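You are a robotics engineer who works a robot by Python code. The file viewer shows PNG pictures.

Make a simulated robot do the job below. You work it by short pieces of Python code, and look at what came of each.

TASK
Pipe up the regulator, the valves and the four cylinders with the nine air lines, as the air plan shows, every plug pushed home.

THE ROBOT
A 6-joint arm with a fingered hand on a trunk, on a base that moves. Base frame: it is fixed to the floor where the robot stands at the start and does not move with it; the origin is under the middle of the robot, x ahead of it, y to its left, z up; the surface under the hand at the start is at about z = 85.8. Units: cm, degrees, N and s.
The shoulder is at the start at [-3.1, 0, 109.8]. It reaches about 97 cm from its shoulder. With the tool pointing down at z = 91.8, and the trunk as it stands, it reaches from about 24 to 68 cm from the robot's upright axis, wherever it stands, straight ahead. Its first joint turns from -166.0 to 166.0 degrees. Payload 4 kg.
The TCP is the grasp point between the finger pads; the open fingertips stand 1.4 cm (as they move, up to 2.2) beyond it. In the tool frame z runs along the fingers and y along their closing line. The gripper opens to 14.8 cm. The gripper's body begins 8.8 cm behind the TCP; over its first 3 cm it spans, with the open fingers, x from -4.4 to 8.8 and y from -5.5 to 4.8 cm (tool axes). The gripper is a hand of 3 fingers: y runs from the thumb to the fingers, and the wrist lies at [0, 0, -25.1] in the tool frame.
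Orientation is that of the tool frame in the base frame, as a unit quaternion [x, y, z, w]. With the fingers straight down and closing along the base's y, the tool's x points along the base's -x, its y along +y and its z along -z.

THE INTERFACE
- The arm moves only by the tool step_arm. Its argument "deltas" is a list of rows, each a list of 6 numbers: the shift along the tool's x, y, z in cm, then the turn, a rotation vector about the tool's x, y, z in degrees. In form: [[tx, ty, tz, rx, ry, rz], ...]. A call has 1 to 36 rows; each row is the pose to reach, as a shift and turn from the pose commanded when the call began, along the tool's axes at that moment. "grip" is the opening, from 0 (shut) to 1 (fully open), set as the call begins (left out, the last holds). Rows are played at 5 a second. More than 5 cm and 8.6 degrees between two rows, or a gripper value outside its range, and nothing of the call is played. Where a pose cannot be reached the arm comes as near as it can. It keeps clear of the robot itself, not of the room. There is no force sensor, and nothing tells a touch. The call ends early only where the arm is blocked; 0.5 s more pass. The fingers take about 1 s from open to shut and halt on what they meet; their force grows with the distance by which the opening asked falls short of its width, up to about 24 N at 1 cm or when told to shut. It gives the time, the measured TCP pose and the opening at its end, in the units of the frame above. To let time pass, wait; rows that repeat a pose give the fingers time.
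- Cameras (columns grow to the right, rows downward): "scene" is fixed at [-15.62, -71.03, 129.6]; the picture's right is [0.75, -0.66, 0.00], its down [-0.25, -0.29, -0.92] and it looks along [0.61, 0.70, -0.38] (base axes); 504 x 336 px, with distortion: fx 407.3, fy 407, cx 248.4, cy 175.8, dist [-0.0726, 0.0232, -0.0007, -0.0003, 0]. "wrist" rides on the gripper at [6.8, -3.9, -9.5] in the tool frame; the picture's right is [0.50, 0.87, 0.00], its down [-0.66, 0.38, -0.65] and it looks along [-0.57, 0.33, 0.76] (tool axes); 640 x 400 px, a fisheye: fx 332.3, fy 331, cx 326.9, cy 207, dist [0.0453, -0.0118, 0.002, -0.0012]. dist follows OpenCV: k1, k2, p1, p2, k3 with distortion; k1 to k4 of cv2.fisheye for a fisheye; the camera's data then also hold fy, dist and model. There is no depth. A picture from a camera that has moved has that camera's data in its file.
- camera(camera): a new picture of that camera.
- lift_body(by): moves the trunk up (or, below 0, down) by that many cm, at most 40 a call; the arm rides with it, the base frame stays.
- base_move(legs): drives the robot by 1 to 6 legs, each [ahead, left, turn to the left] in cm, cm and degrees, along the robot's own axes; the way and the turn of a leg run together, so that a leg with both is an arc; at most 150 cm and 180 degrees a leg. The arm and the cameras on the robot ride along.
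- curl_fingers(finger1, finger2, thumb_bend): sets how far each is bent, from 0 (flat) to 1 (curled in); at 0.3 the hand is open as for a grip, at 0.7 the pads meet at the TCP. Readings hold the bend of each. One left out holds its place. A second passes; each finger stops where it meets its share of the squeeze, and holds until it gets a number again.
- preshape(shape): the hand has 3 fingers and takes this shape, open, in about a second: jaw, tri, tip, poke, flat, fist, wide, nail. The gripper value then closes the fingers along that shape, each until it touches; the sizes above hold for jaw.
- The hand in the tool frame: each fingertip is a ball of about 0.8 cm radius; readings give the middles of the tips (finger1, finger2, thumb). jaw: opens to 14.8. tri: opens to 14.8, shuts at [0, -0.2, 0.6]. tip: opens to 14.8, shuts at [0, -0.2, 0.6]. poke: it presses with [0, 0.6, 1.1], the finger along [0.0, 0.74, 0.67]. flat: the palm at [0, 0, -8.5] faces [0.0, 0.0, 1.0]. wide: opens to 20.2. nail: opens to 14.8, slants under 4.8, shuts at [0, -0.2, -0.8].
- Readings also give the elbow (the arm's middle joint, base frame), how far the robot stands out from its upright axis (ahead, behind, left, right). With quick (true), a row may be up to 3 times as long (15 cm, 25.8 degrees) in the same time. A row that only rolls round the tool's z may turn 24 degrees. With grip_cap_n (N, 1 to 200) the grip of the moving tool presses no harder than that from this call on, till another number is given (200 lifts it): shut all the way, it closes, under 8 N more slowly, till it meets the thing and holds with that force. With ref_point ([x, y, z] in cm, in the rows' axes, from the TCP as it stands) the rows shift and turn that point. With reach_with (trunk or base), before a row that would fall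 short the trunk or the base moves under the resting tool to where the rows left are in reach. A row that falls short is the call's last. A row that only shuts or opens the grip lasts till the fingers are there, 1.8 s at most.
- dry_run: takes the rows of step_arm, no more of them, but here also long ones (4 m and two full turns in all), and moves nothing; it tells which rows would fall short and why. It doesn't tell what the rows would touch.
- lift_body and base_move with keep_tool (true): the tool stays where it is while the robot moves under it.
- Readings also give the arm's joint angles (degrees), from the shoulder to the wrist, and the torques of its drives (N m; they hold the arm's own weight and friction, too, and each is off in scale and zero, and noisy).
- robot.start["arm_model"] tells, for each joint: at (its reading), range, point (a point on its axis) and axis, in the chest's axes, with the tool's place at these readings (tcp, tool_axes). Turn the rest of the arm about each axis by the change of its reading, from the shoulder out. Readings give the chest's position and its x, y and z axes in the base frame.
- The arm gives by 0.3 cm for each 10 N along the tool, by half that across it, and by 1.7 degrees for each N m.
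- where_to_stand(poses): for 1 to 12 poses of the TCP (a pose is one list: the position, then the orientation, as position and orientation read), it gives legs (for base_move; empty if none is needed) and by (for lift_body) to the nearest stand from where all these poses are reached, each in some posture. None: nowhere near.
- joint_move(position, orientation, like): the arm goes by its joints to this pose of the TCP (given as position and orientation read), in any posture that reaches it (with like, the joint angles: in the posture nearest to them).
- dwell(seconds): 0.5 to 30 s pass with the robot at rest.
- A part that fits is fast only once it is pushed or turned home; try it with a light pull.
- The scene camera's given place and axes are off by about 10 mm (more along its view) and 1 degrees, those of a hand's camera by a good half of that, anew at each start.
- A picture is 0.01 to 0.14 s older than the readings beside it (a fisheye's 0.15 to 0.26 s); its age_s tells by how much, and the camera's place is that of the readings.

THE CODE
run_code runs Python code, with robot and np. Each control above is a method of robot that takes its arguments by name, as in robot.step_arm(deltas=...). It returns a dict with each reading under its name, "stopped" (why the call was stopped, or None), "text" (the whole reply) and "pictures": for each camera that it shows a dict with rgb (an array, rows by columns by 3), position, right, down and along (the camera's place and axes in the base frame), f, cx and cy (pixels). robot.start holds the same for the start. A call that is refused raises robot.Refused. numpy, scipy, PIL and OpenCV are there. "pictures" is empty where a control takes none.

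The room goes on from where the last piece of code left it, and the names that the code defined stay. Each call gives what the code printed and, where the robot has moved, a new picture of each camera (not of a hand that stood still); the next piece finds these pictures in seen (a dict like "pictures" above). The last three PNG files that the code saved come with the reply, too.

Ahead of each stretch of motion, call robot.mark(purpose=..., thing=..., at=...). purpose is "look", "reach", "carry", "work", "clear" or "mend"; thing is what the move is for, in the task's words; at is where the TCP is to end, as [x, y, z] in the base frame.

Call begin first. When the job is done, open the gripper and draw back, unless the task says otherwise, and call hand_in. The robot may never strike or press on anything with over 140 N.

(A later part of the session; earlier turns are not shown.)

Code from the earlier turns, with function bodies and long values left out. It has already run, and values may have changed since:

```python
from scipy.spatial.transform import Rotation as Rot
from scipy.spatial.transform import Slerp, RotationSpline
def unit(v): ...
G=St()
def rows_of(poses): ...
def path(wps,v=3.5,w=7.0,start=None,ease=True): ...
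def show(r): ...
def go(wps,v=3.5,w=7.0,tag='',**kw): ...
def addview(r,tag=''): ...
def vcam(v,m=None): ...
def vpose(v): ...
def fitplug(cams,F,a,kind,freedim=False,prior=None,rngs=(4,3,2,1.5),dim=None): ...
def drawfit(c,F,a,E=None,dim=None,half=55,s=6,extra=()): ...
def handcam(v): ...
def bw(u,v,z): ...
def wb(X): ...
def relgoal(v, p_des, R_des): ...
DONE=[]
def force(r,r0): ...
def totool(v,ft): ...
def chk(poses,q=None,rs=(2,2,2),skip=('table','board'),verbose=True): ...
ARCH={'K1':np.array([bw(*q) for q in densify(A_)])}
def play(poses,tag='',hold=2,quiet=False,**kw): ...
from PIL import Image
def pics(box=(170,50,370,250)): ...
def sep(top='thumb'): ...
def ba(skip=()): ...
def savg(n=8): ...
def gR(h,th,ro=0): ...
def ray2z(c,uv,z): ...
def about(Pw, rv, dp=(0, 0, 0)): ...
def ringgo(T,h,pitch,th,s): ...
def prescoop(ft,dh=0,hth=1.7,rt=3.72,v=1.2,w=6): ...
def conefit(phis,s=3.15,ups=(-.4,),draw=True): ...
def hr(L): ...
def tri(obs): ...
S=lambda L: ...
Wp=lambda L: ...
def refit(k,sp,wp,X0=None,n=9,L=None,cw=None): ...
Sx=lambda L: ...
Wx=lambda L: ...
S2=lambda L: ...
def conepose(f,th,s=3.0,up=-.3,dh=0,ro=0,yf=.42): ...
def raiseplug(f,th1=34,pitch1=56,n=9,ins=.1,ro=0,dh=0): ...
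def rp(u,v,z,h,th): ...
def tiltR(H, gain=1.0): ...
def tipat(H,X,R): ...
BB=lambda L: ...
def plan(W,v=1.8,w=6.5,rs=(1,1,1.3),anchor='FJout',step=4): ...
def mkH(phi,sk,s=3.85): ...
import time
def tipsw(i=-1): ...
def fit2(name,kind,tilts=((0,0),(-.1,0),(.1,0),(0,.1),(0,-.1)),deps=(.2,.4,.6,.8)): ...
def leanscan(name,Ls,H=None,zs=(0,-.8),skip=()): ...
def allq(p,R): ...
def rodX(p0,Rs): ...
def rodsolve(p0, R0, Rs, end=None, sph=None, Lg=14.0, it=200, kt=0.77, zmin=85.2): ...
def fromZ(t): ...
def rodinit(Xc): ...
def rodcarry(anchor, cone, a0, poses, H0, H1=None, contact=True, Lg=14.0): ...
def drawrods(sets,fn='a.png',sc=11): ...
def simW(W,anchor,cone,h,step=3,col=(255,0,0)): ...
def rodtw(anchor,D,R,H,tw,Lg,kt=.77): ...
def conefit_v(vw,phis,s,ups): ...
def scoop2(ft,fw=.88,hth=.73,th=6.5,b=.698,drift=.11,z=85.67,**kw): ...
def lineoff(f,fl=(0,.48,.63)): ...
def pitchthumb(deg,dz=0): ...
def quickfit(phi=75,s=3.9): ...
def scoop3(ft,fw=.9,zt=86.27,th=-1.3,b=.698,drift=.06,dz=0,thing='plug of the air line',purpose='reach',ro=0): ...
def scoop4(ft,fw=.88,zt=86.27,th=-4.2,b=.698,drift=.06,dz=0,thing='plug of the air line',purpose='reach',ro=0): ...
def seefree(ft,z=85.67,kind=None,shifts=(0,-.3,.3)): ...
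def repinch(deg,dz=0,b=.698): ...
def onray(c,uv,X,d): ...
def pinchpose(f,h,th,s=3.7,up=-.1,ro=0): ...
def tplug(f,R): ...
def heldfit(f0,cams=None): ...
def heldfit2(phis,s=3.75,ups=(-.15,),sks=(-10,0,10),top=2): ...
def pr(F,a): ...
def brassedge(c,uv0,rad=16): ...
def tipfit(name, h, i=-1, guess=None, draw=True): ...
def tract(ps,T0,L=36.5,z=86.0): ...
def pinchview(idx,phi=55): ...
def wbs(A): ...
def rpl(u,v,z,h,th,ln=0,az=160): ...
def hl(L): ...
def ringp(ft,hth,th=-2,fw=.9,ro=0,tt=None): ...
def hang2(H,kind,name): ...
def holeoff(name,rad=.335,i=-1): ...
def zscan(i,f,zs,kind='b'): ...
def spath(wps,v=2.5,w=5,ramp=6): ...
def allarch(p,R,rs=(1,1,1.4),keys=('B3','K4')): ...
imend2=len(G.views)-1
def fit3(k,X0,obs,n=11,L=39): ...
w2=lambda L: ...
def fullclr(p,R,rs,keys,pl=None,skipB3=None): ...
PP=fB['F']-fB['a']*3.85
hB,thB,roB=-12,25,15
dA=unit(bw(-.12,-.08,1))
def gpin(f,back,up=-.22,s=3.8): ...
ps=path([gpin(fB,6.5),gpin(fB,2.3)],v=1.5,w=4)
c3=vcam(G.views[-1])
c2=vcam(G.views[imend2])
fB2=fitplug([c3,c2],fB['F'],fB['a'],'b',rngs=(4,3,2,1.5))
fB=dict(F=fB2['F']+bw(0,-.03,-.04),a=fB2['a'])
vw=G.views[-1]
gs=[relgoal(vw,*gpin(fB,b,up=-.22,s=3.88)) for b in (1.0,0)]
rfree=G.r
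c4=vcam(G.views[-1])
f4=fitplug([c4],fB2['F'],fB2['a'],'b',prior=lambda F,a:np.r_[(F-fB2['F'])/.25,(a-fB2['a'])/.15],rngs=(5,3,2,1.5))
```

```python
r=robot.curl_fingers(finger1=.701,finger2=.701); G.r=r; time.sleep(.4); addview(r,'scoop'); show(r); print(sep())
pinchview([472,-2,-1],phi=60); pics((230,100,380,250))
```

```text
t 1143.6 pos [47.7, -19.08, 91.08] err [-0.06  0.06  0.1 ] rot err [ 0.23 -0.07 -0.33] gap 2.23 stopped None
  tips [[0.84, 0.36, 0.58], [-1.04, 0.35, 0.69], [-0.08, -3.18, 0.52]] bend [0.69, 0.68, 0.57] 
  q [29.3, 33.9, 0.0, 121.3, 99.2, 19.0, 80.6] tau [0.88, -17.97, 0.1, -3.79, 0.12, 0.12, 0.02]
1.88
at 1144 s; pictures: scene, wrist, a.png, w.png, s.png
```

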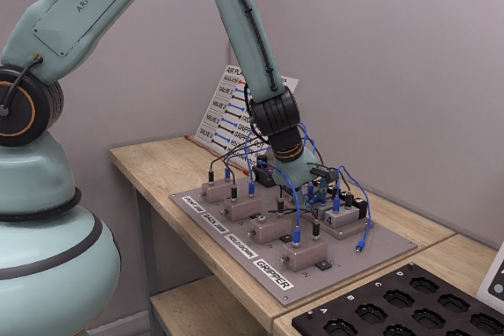

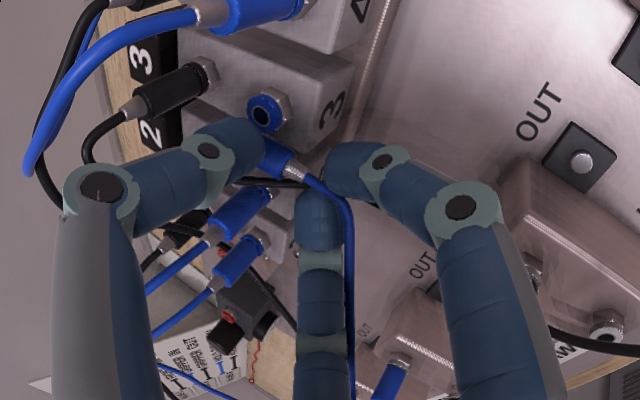

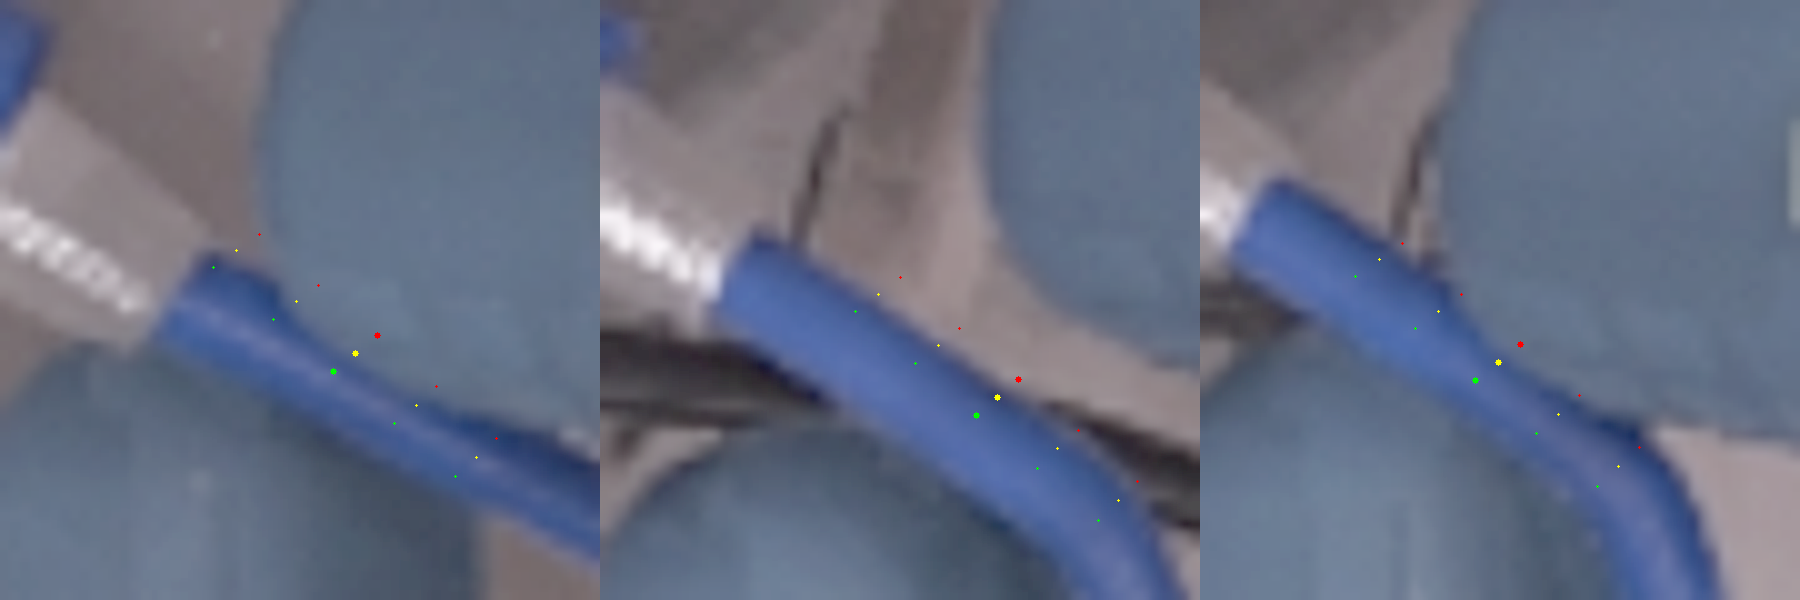

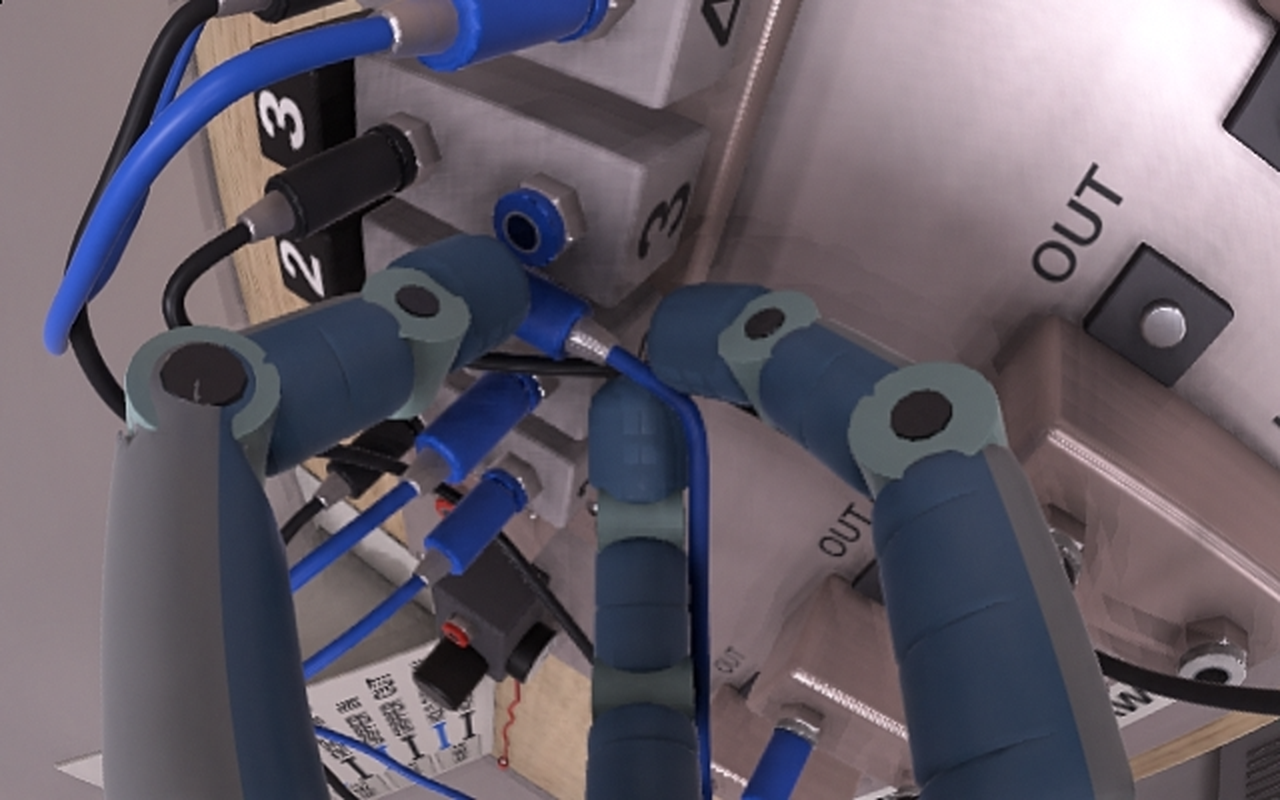

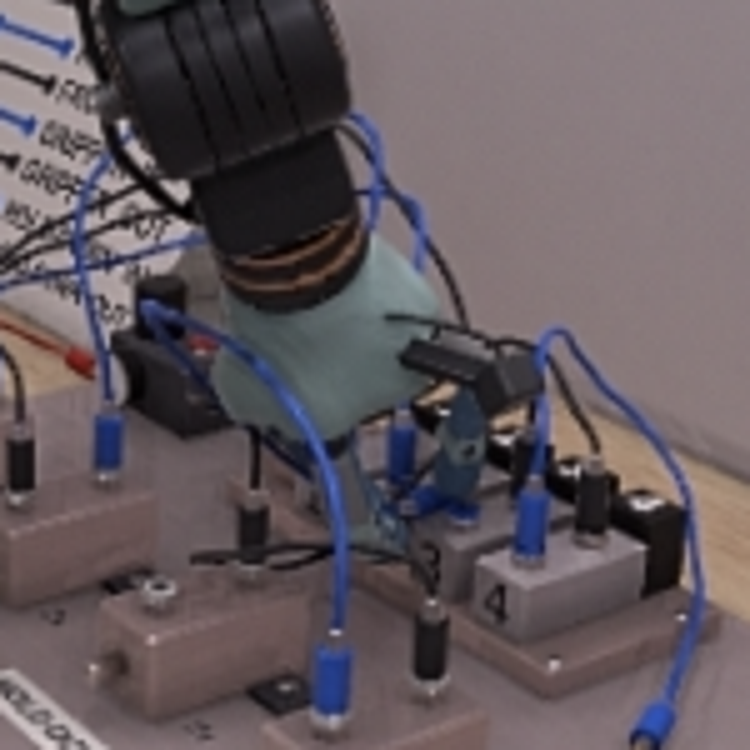

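```python
g=(G.p+bw(.52,0,.03),G.R)
robot.mark(purpose='mend',thing='loose plug of the third blue air line (pinch nearer the plug)',at=g[0].tolist())
robot.curl_fingers(finger1=.672,finger2=.672)
r=robot.step_arm(deltas=rows_of([((G.p+g[0])/2,G.R),g])); G.p,G.R=g
r=robot.curl_fingers(finger1=.701,finger2=.701); G.r=r; time.sleep(.4); addview(r,'scoop'); show(r); print(sep(),force(G.r,rfree))
pinchview([472,-2,-1],phi=60); pics((230,100,380,250))
```

```text
t 1146.3 pos [48.11, -19.01, 91.15] err [-0.16  0.22  0.14] rot err [ 0.19  0.01 -0.44] gap 2.3 stopped None
  tips [[0.83, 0.49, 0.54], [-0.8, 0.57, 0.59], [-0.08, -3.18, 0.52]] bend [0.69, 0.69, 0.57] 
  q [29.0, 34.2, 0.0, 120.5, 98.0, 18.7, 82.1] tau [0.77, -17.91, -0.14, -4.38, 0.12, 0.23, 0.01]
1.63 [-0.9  -0.05  0.94]
at 1146 s; pictures: scene, wrist, a.png, w.png, s.png
```

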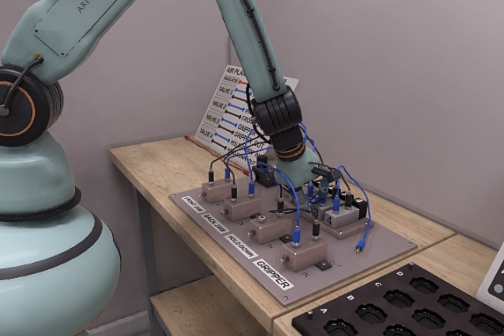

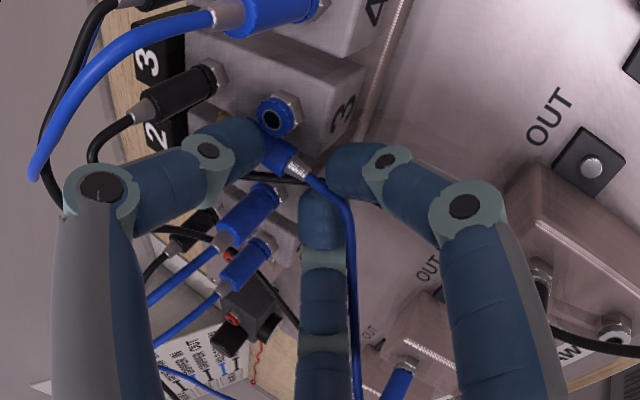

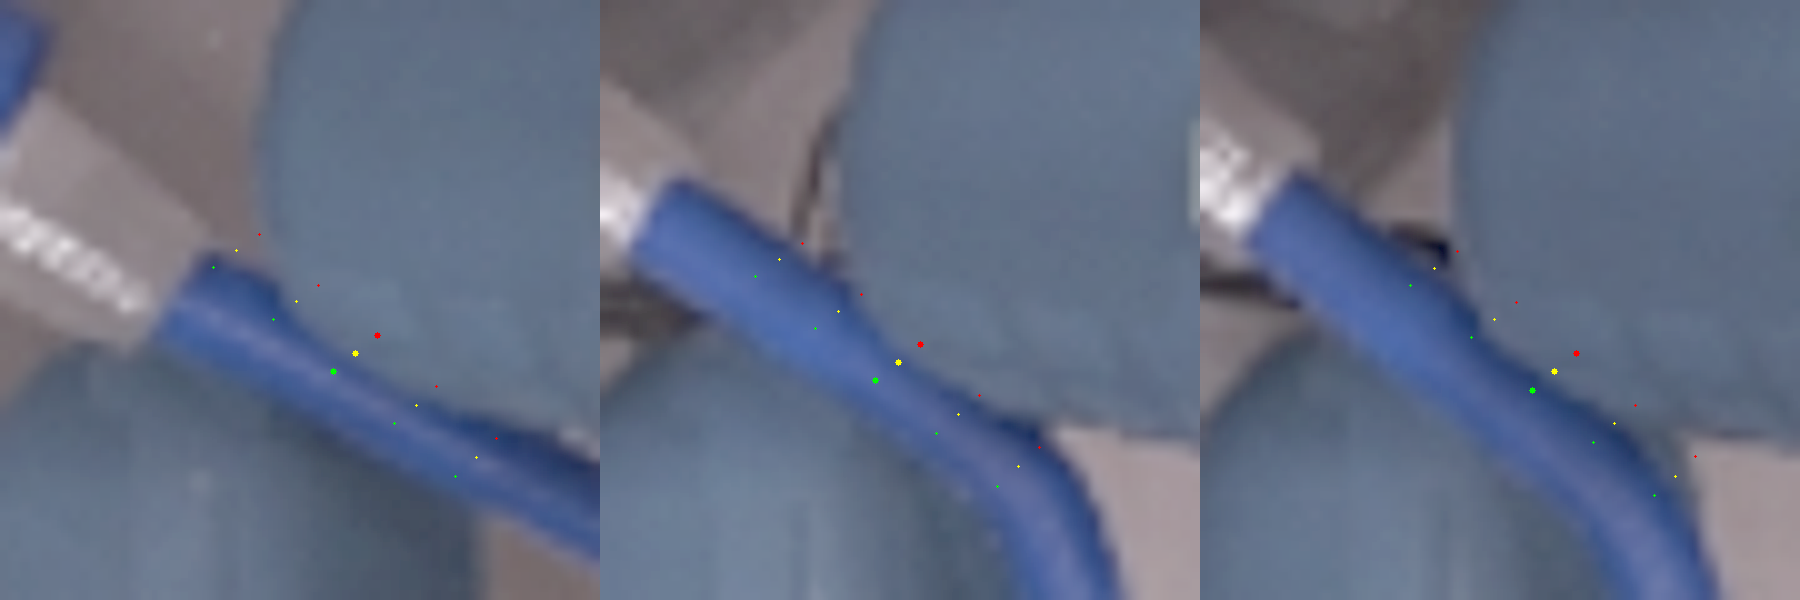

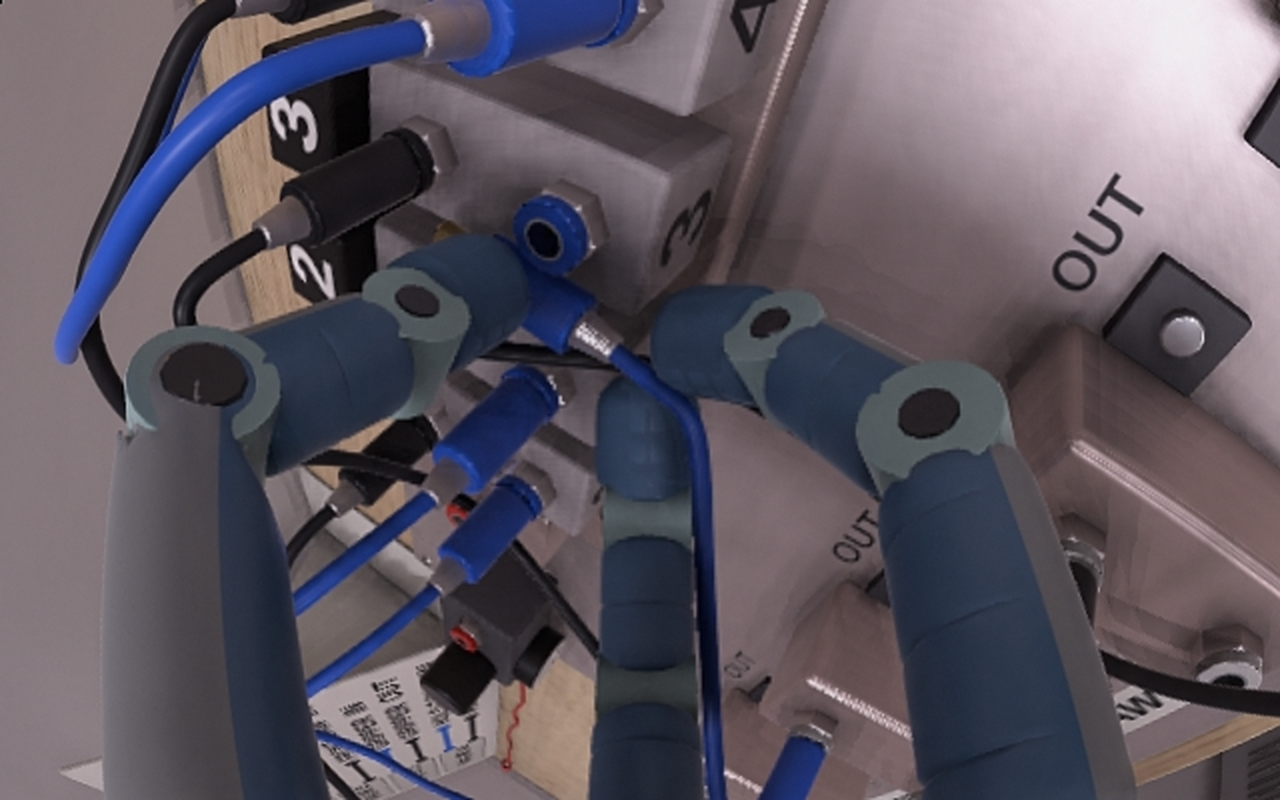

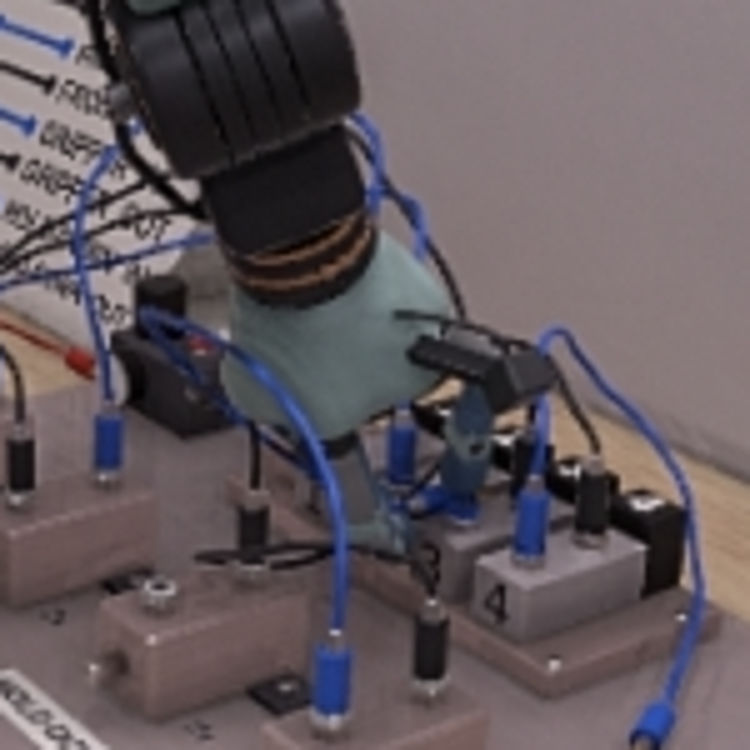

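```python
p0=G.p.copy(); R0=G.R; R1=gR(-8,20,8)*gR(hB,thB,roB).inv()*R0; Rm=Slerp([0,1],Rot.concatenate([R0,R1]))
ps=path([(p0+bw(-1.3,-.15,.55),R0),(p0+bw(-2.3,-.7,2.2),R0),(p0+bw(-2.6,-1.2,6),R0)],v=.8,w=4)
chk(ps,rs=(1,1,3.2)); print([fullclr(p,R,(1,1,3.2),('K4','B4','B2'))[0] for p,R in ps])
robot.mark(purpose='mend',thing='loose plug of the third blue air line (out of the groove)',at=ps[-1][0].tolist())
r=play(ps,'mend5'); print(sep())
Hh=heldfit2([45,55,65],s=4.4,ups=(-.3,),sks=(-15,-5,5)); Image.open('a.png').save('b.png')
pinchview([-2,-1],phi=60); pics((230,100,380,250)); Image.open('b.png').save('s.png')
```

```text
rows 11 end q [ 33.  25.   0. 124.  78.  21. 100.] min margin [131.  84.  99.  23.  66.  94.  72.] min q6 19 max step 3 err 0.02 clear ((0.15, 'th.2', 'c_v3b'), 0)
[{}, {}, {'K4:f2.0': 0.0}, {'K4:f2.0': -0.0}, {'K4:f2.0': -0.0}, {'K4:f2.0': 0.2, 'K4:f2.1': 0.2}, {}, {}, {}, {}, {}]
t 1149.0 pos [45.4, -19.76, 97.06] err [-0.11  0.22  0.05] rot err [ 0.19  0.01 -0.44] gap 2.26 stopped None
  tips [[0.81, 0.37, 0.66], [-0.8, 0.57, 0.59], [-0.08, -3.18, 0.52]] bend [0.69, 0.69, 0.57] 
  q [32.3, 24.4, 0.0, 124.4, 78.6, 20.5, 99.7] tau [0.62, -15.68, 0.06, -5.27, 0.12, 0.1, -0.01]
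1.62
phi 52.9 skew 11.7 | along -3.81 up -0.97 side 0.02 n [7] rms 0.15
phi 30.2 skew -3.1 | along -4.32 up -1.20 side 0.02 n [5] rms 0.16
at 1149 s; pictures: scene, wrist, a.png, w.png, s.png
```

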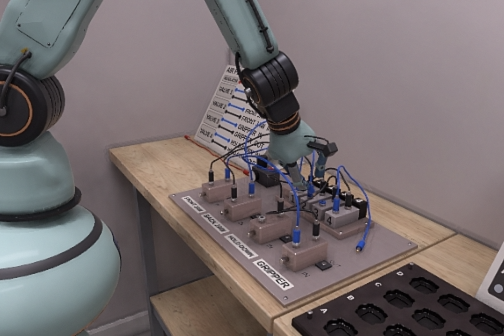

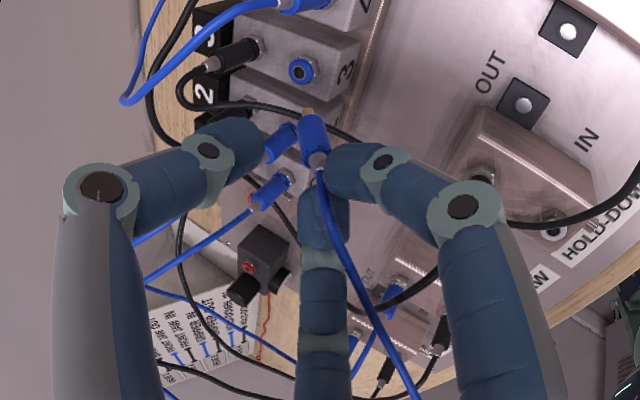

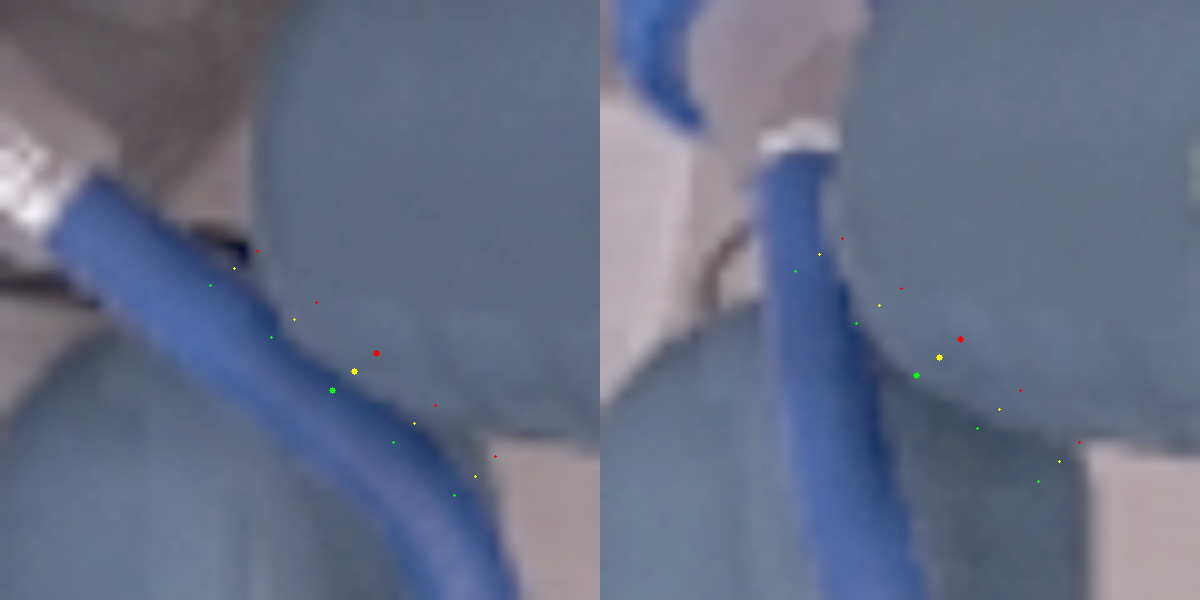

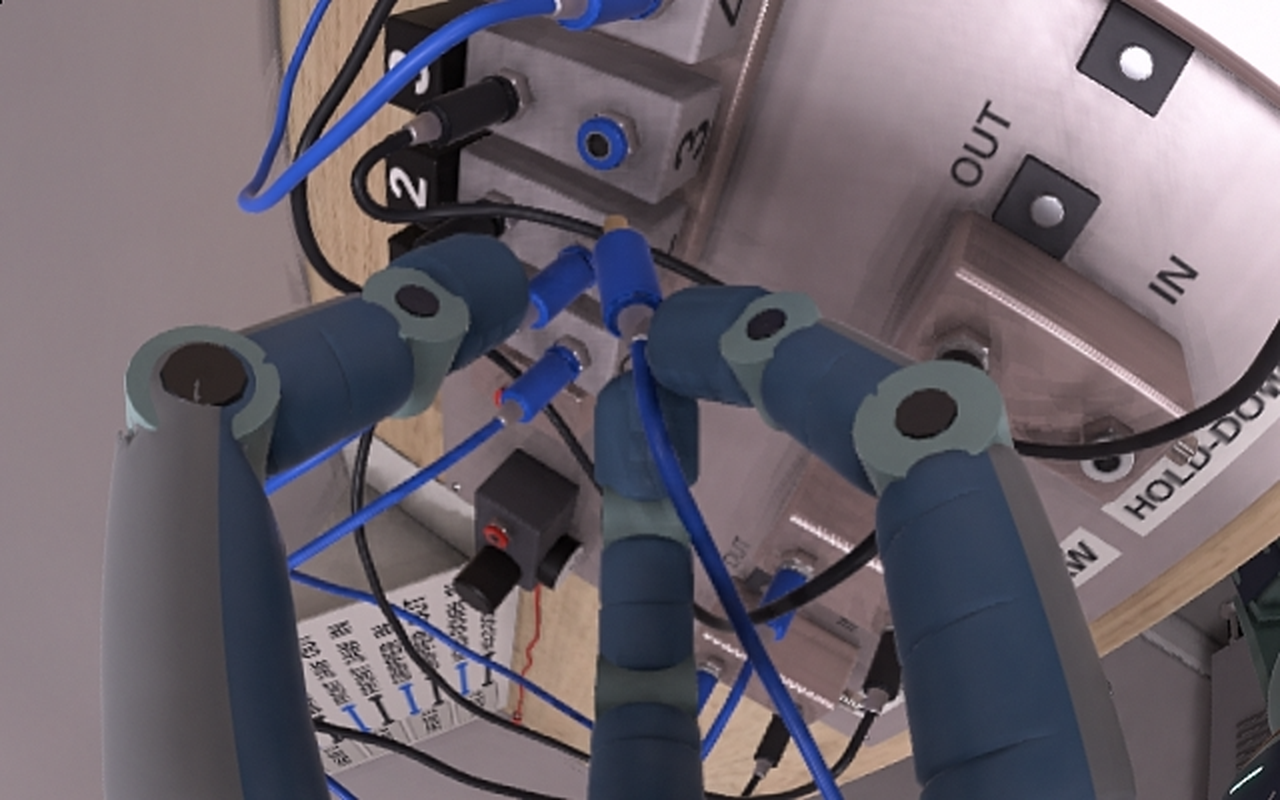

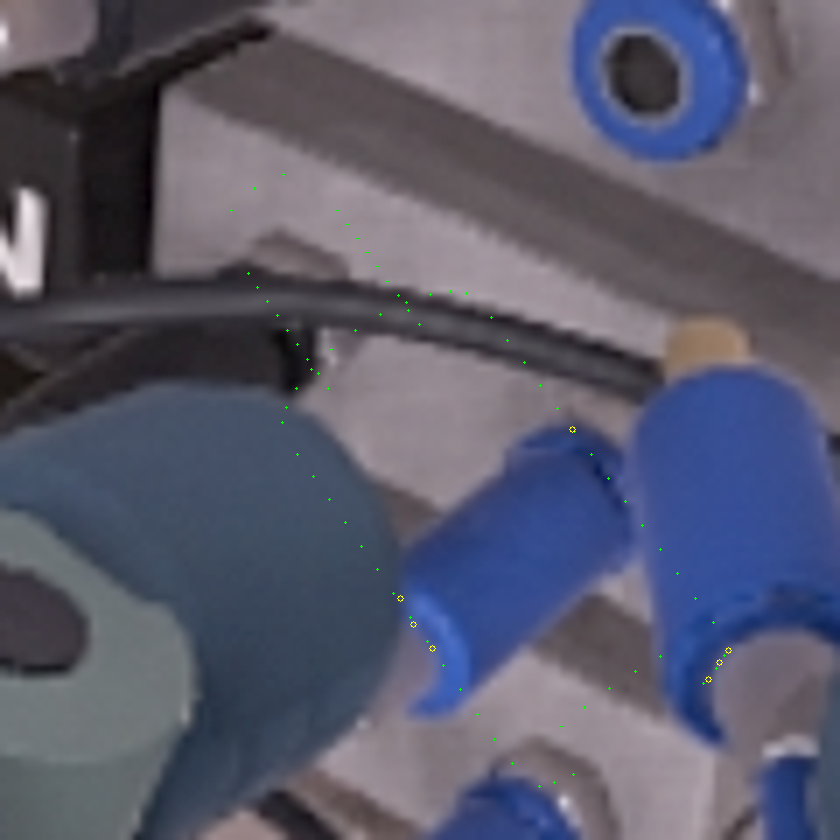

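```python
vw=G.views[-1]; c=vcam(vw); ch=handcam(vw); cs=savg(12); p,R=vpose(vw); res=[]
for phi in (0,10,20):
  for sk in (-10,0,10):
    for s in (4.2,4.6):
        a=np.array([np.sin(np.radians(sk)),-np.sin(np.radians(phi)),np.cos(np.radians(phi))]); a=unit(a); M=np.array([0,-.05,.6])
        f=fitplug([ch],M+a*s,a,'b',prior=lambda F,a:np.repeat(((F-a*((F-M)@a))-M)[:2]/np.array([.06,.25]),3),rngs=(5,3,2,1.5)); res.append((f['n'][0]**1.3/(.5+f['rms']),f))
res.sort(key=lambda x:-x[0])
for sc,f in res[:4]: print(np.round(f['F'],2),np.round(f['a'],2),f['n'],'%.2f'%f['rms'],'world a',wb(R.apply(f['a'])),'tip',wb(p+R.apply(f['F']+f['a']*1.2)))
Hv=res[0][1]
Image.fromarray(np.hstack([drawfit(ch,Hv['F'],Hv['a'],Hv['E'][0],None,50,8),drawfit(cs,p+R.apply(Hv['F']),R.apply(Hv['a']),None,None,25,16)])).save('a.png')
```

```text
[ 0.21 -0.78  4.38] [ 0.05 -0.2   0.98] [35] 0.31 world a [ 0.61  0.04 -0.79] tip [ 51.54 -11.75  92.5 ]
[ 0.21 -0.78  4.38] [ 0.05 -0.2   0.98] [35] 0.33 world a [ 0.61  0.03 -0.79] tip [ 51.55 -11.76  92.5 ]
[ 0.21 -0.78  4.37] [ 0.05 -0.2   0.98] [35] 0.33 world a [ 0.61  0.03 -0.79] tip [ 51.54 -11.76  92.51]
[ 0.21 -0.78  4.39] [ 0.05 -0.2   0.98] [34] 0.34 world a [ 0.61  0.04 -0.79] tip [ 51.55 -11.75  92.49]
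at 1149 s; pictures: a.png
```

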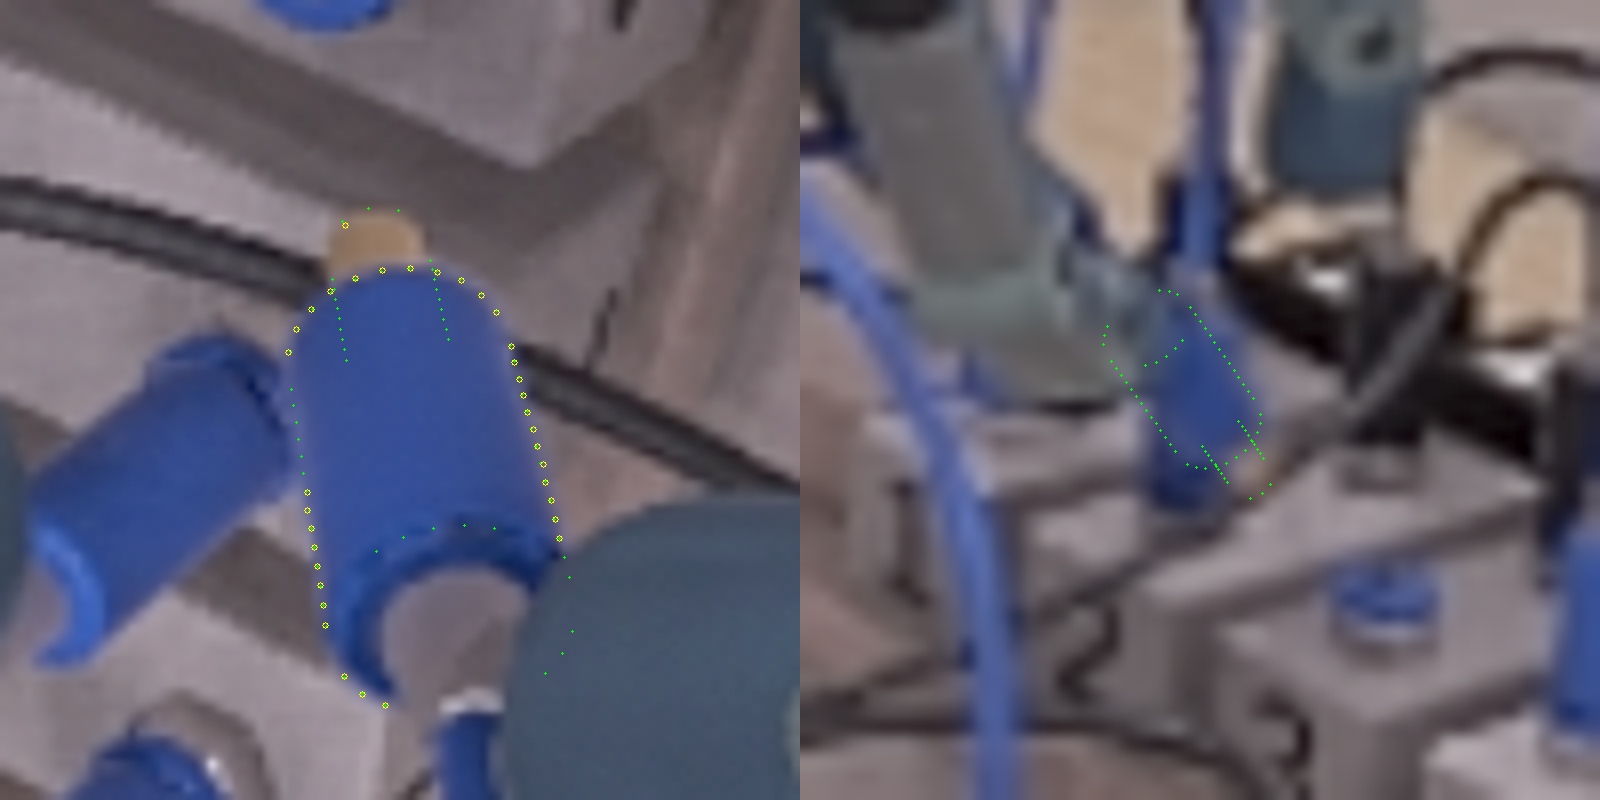

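```python
r=robot.curl_fingers(thumb_bend=.645); r=robot.curl_fingers(thumb_bend=.70); G.r=r; time.sleep(.8); addview(r,'thumb'); show(r); print(sep())
def axfit(H0=None,top=2,kind='b'):
    vw=G.views[-1]; ch=handcam(vw); p,R=vpose(vw); res=[]; M=np.array([0,0,.6])
    for phi in (-8,3,14):
      for sk in (-8,2,12):
        for s in (3.6,3.9):
            a=unit([np.sin(np.radians(sk)),-np.sin(np.radians(phi)),np.cos(np.radians(phi))])
            f=fitplug([ch],M+a*s,a,kind,prior=lambda F,a:np.repeat(((F-a*((F-M)@a))-M)[:2]/.12,3),rngs=(5,3,2,1.5)); res.append((f['n'][0]**1.3/(.5+f['rms']),f))
    res.sort(key=lambda x:-x[0])
    for sc,f in res[:top]: print(np.round(f['F'],2),np.round(f['a'],2),f['n'],'%.2f'%f['rms'],'world a',wb(R.apply(f['a'])),'tip',wb(p+R.apply(f['F']+f['a']*1.2)))
    f=res[0][1]; Image.fromarray(drawfit(ch,f['F'],f['a'],f['E'][0],None,60,7)).save('a.png'); return f
Hv=axfit(); pics((230,100,380,250))
```

```text
t 1150.9 pos [45.39, -19.75, 97.04] err [-0.12  0.23  0.03] rot err [ 0.19  0.01 -0.44] gap 0.1 stopped None
  tips [[0.81, 0.47, 0.62], [-0.83, 0.47, 0.75], [-0.03, -0.88, 0.61]] bend [0.69, 0.69, 0.7] 
  q [32.3, 24.4, 0.0, 124.4, 78.7, 20.5, 99.7] tau [0.88, -16.08, 0.07, -4.46, 0.13, 0.12, 0.03]
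1.65
[ 0.36 -0.39  4.17] [ 0.09 -0.12  0.99] [27] 0.25 world a [ 0.54  0.02 -0.84] tip [ 50.99 -11.81  92.41]
[ 0.35 -0.38  4.19] [ 0.09 -0.12  0.99] [28] 0.29 world a [ 0.54  0.03 -0.84] tip [ 50.99 -11.8   92.39]
at 1151 s; pictures: scene, wrist, a.png, w.png, s.png
```

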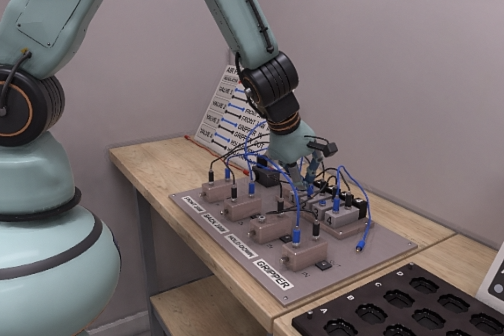

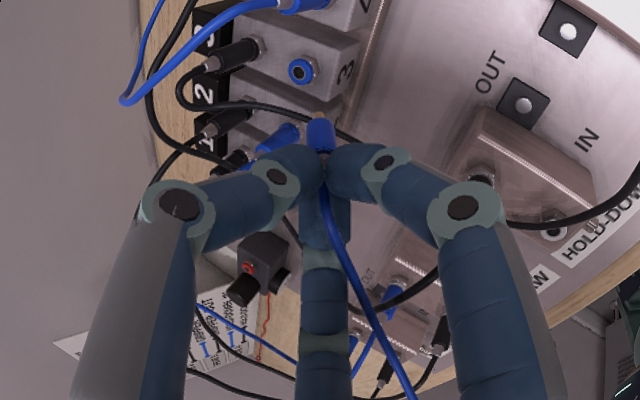

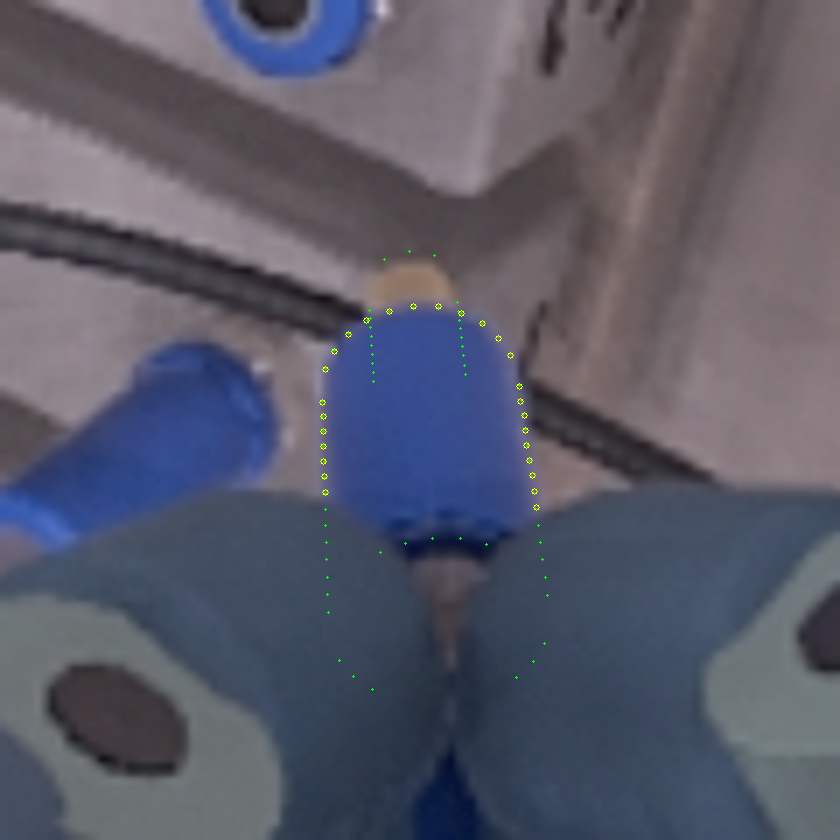

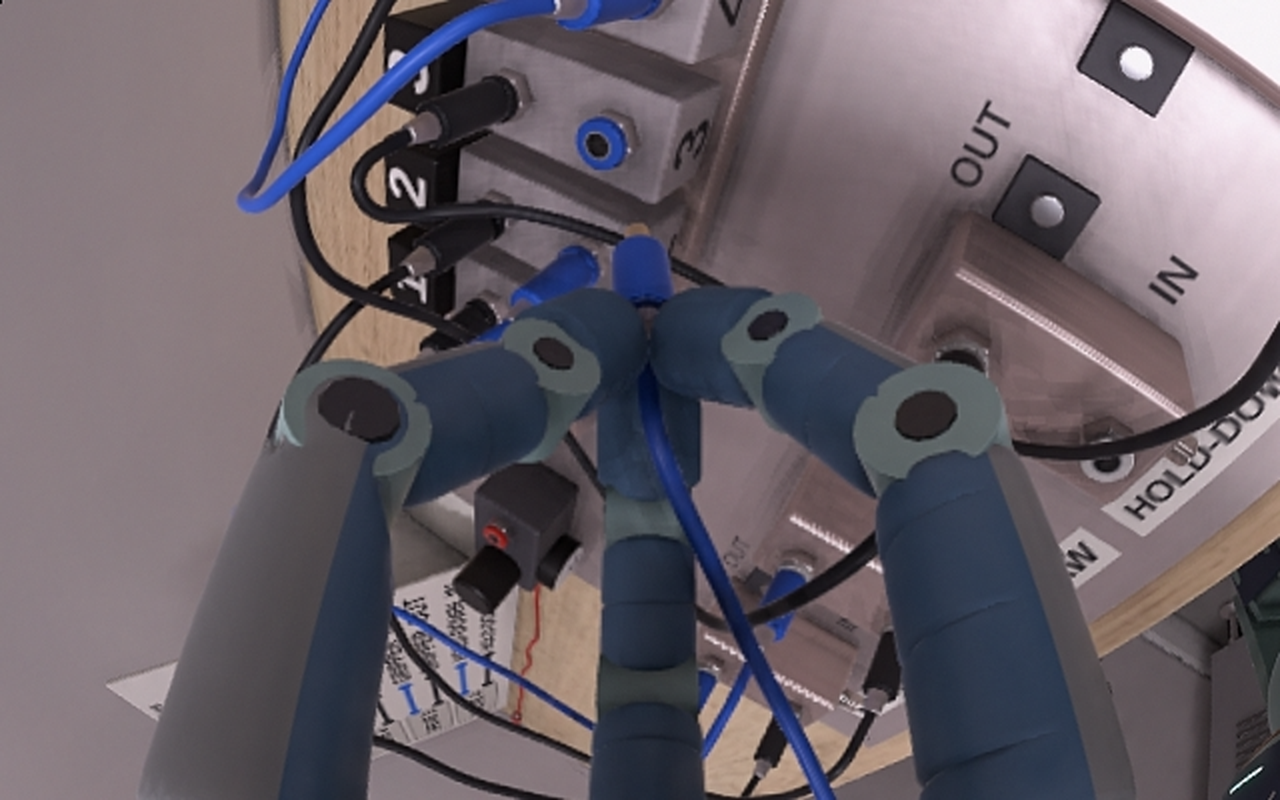

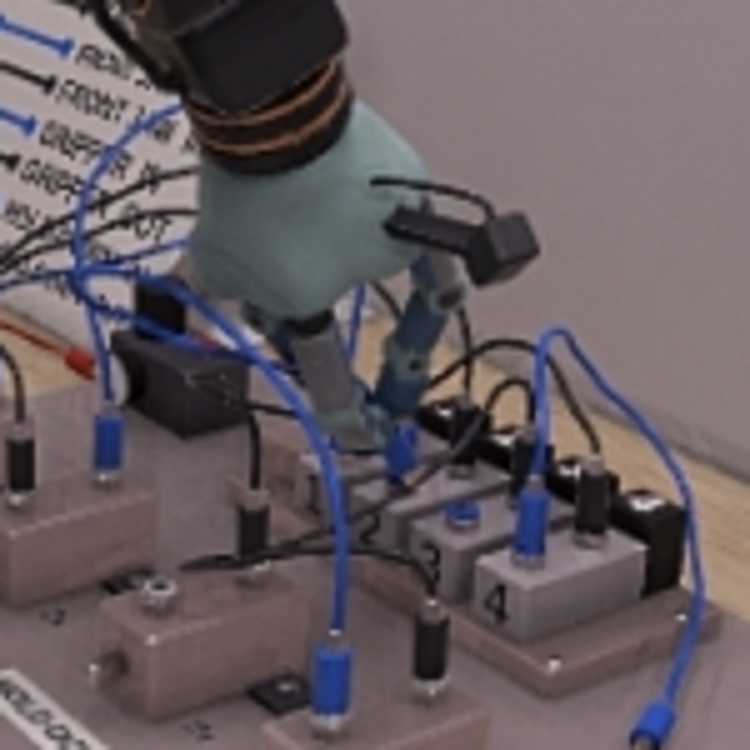

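```python
w=robot.camera(camera='wrist')['pictures']['wrist']; s=robot.camera(camera='scene')['pictures']['scene']
Image.fromarray(w['rgb']).resize((1280,800),Image.LANCZOS).save('a.png'); Image.fromarray(s['rgb']).resize((1512,1008),Image.LANCZOS).save('b.png')
print(G.r['text']); print(ARCH.keys(), DONE)
print(Hv['F'],Hv['a'])
```

```text
time_s: 1150.9
position: [45.39, -19.75, 97.04]
orientation: [-0.519, 0.817, -0.105, 0.226]
finger_gap: 0.1
shape: fingers
bend: [0.69, 0.69, 0.7]
fingertips: [[0.81, 0.47, 0.62], [-0.83, 0.47, 0.75], [-0.03, -0.88, 0.61]]
joint angles: [32.3, 24.4, 0.0, 124.4, 78.7, 20.5, 99.7]
joint torques: [0.88, -16.08, 0.07, -4.46, 0.13, 0.12, 0.03]
elbow: [17.63, -10.01, 147.72]
trunk travel left (down, up): [-31.5, 0.2]
robot x, y, heading: [0.38, -0.42, -0.1]
stands out: [48.5, 26.0, 33.1, 31.4]
chest position: [-3.74, 0.12, 116.82]
chest axes: [[0.9972, 0.0, -0.0745], [0.0, 1.0, 0.0], [0.0745, 0.0, 0.9972]]
dict_keys(['K1', 'K3', 'K4', 'K2', 'B1', 'B2', 'B3', 'B4']) ['BJin', 'v1k', 'GRout', 'v3k', 'v4k', 'HDout', 'FJin', 'v2k', 'BJout', 'v1b', 'FJout', 'v2b', 'GRin', 'v4b']
[ 0.36 -0.39  4.17] [ 0.09 -0.12  0.99]
at 1151 s; pictures: a.png, b.png
```

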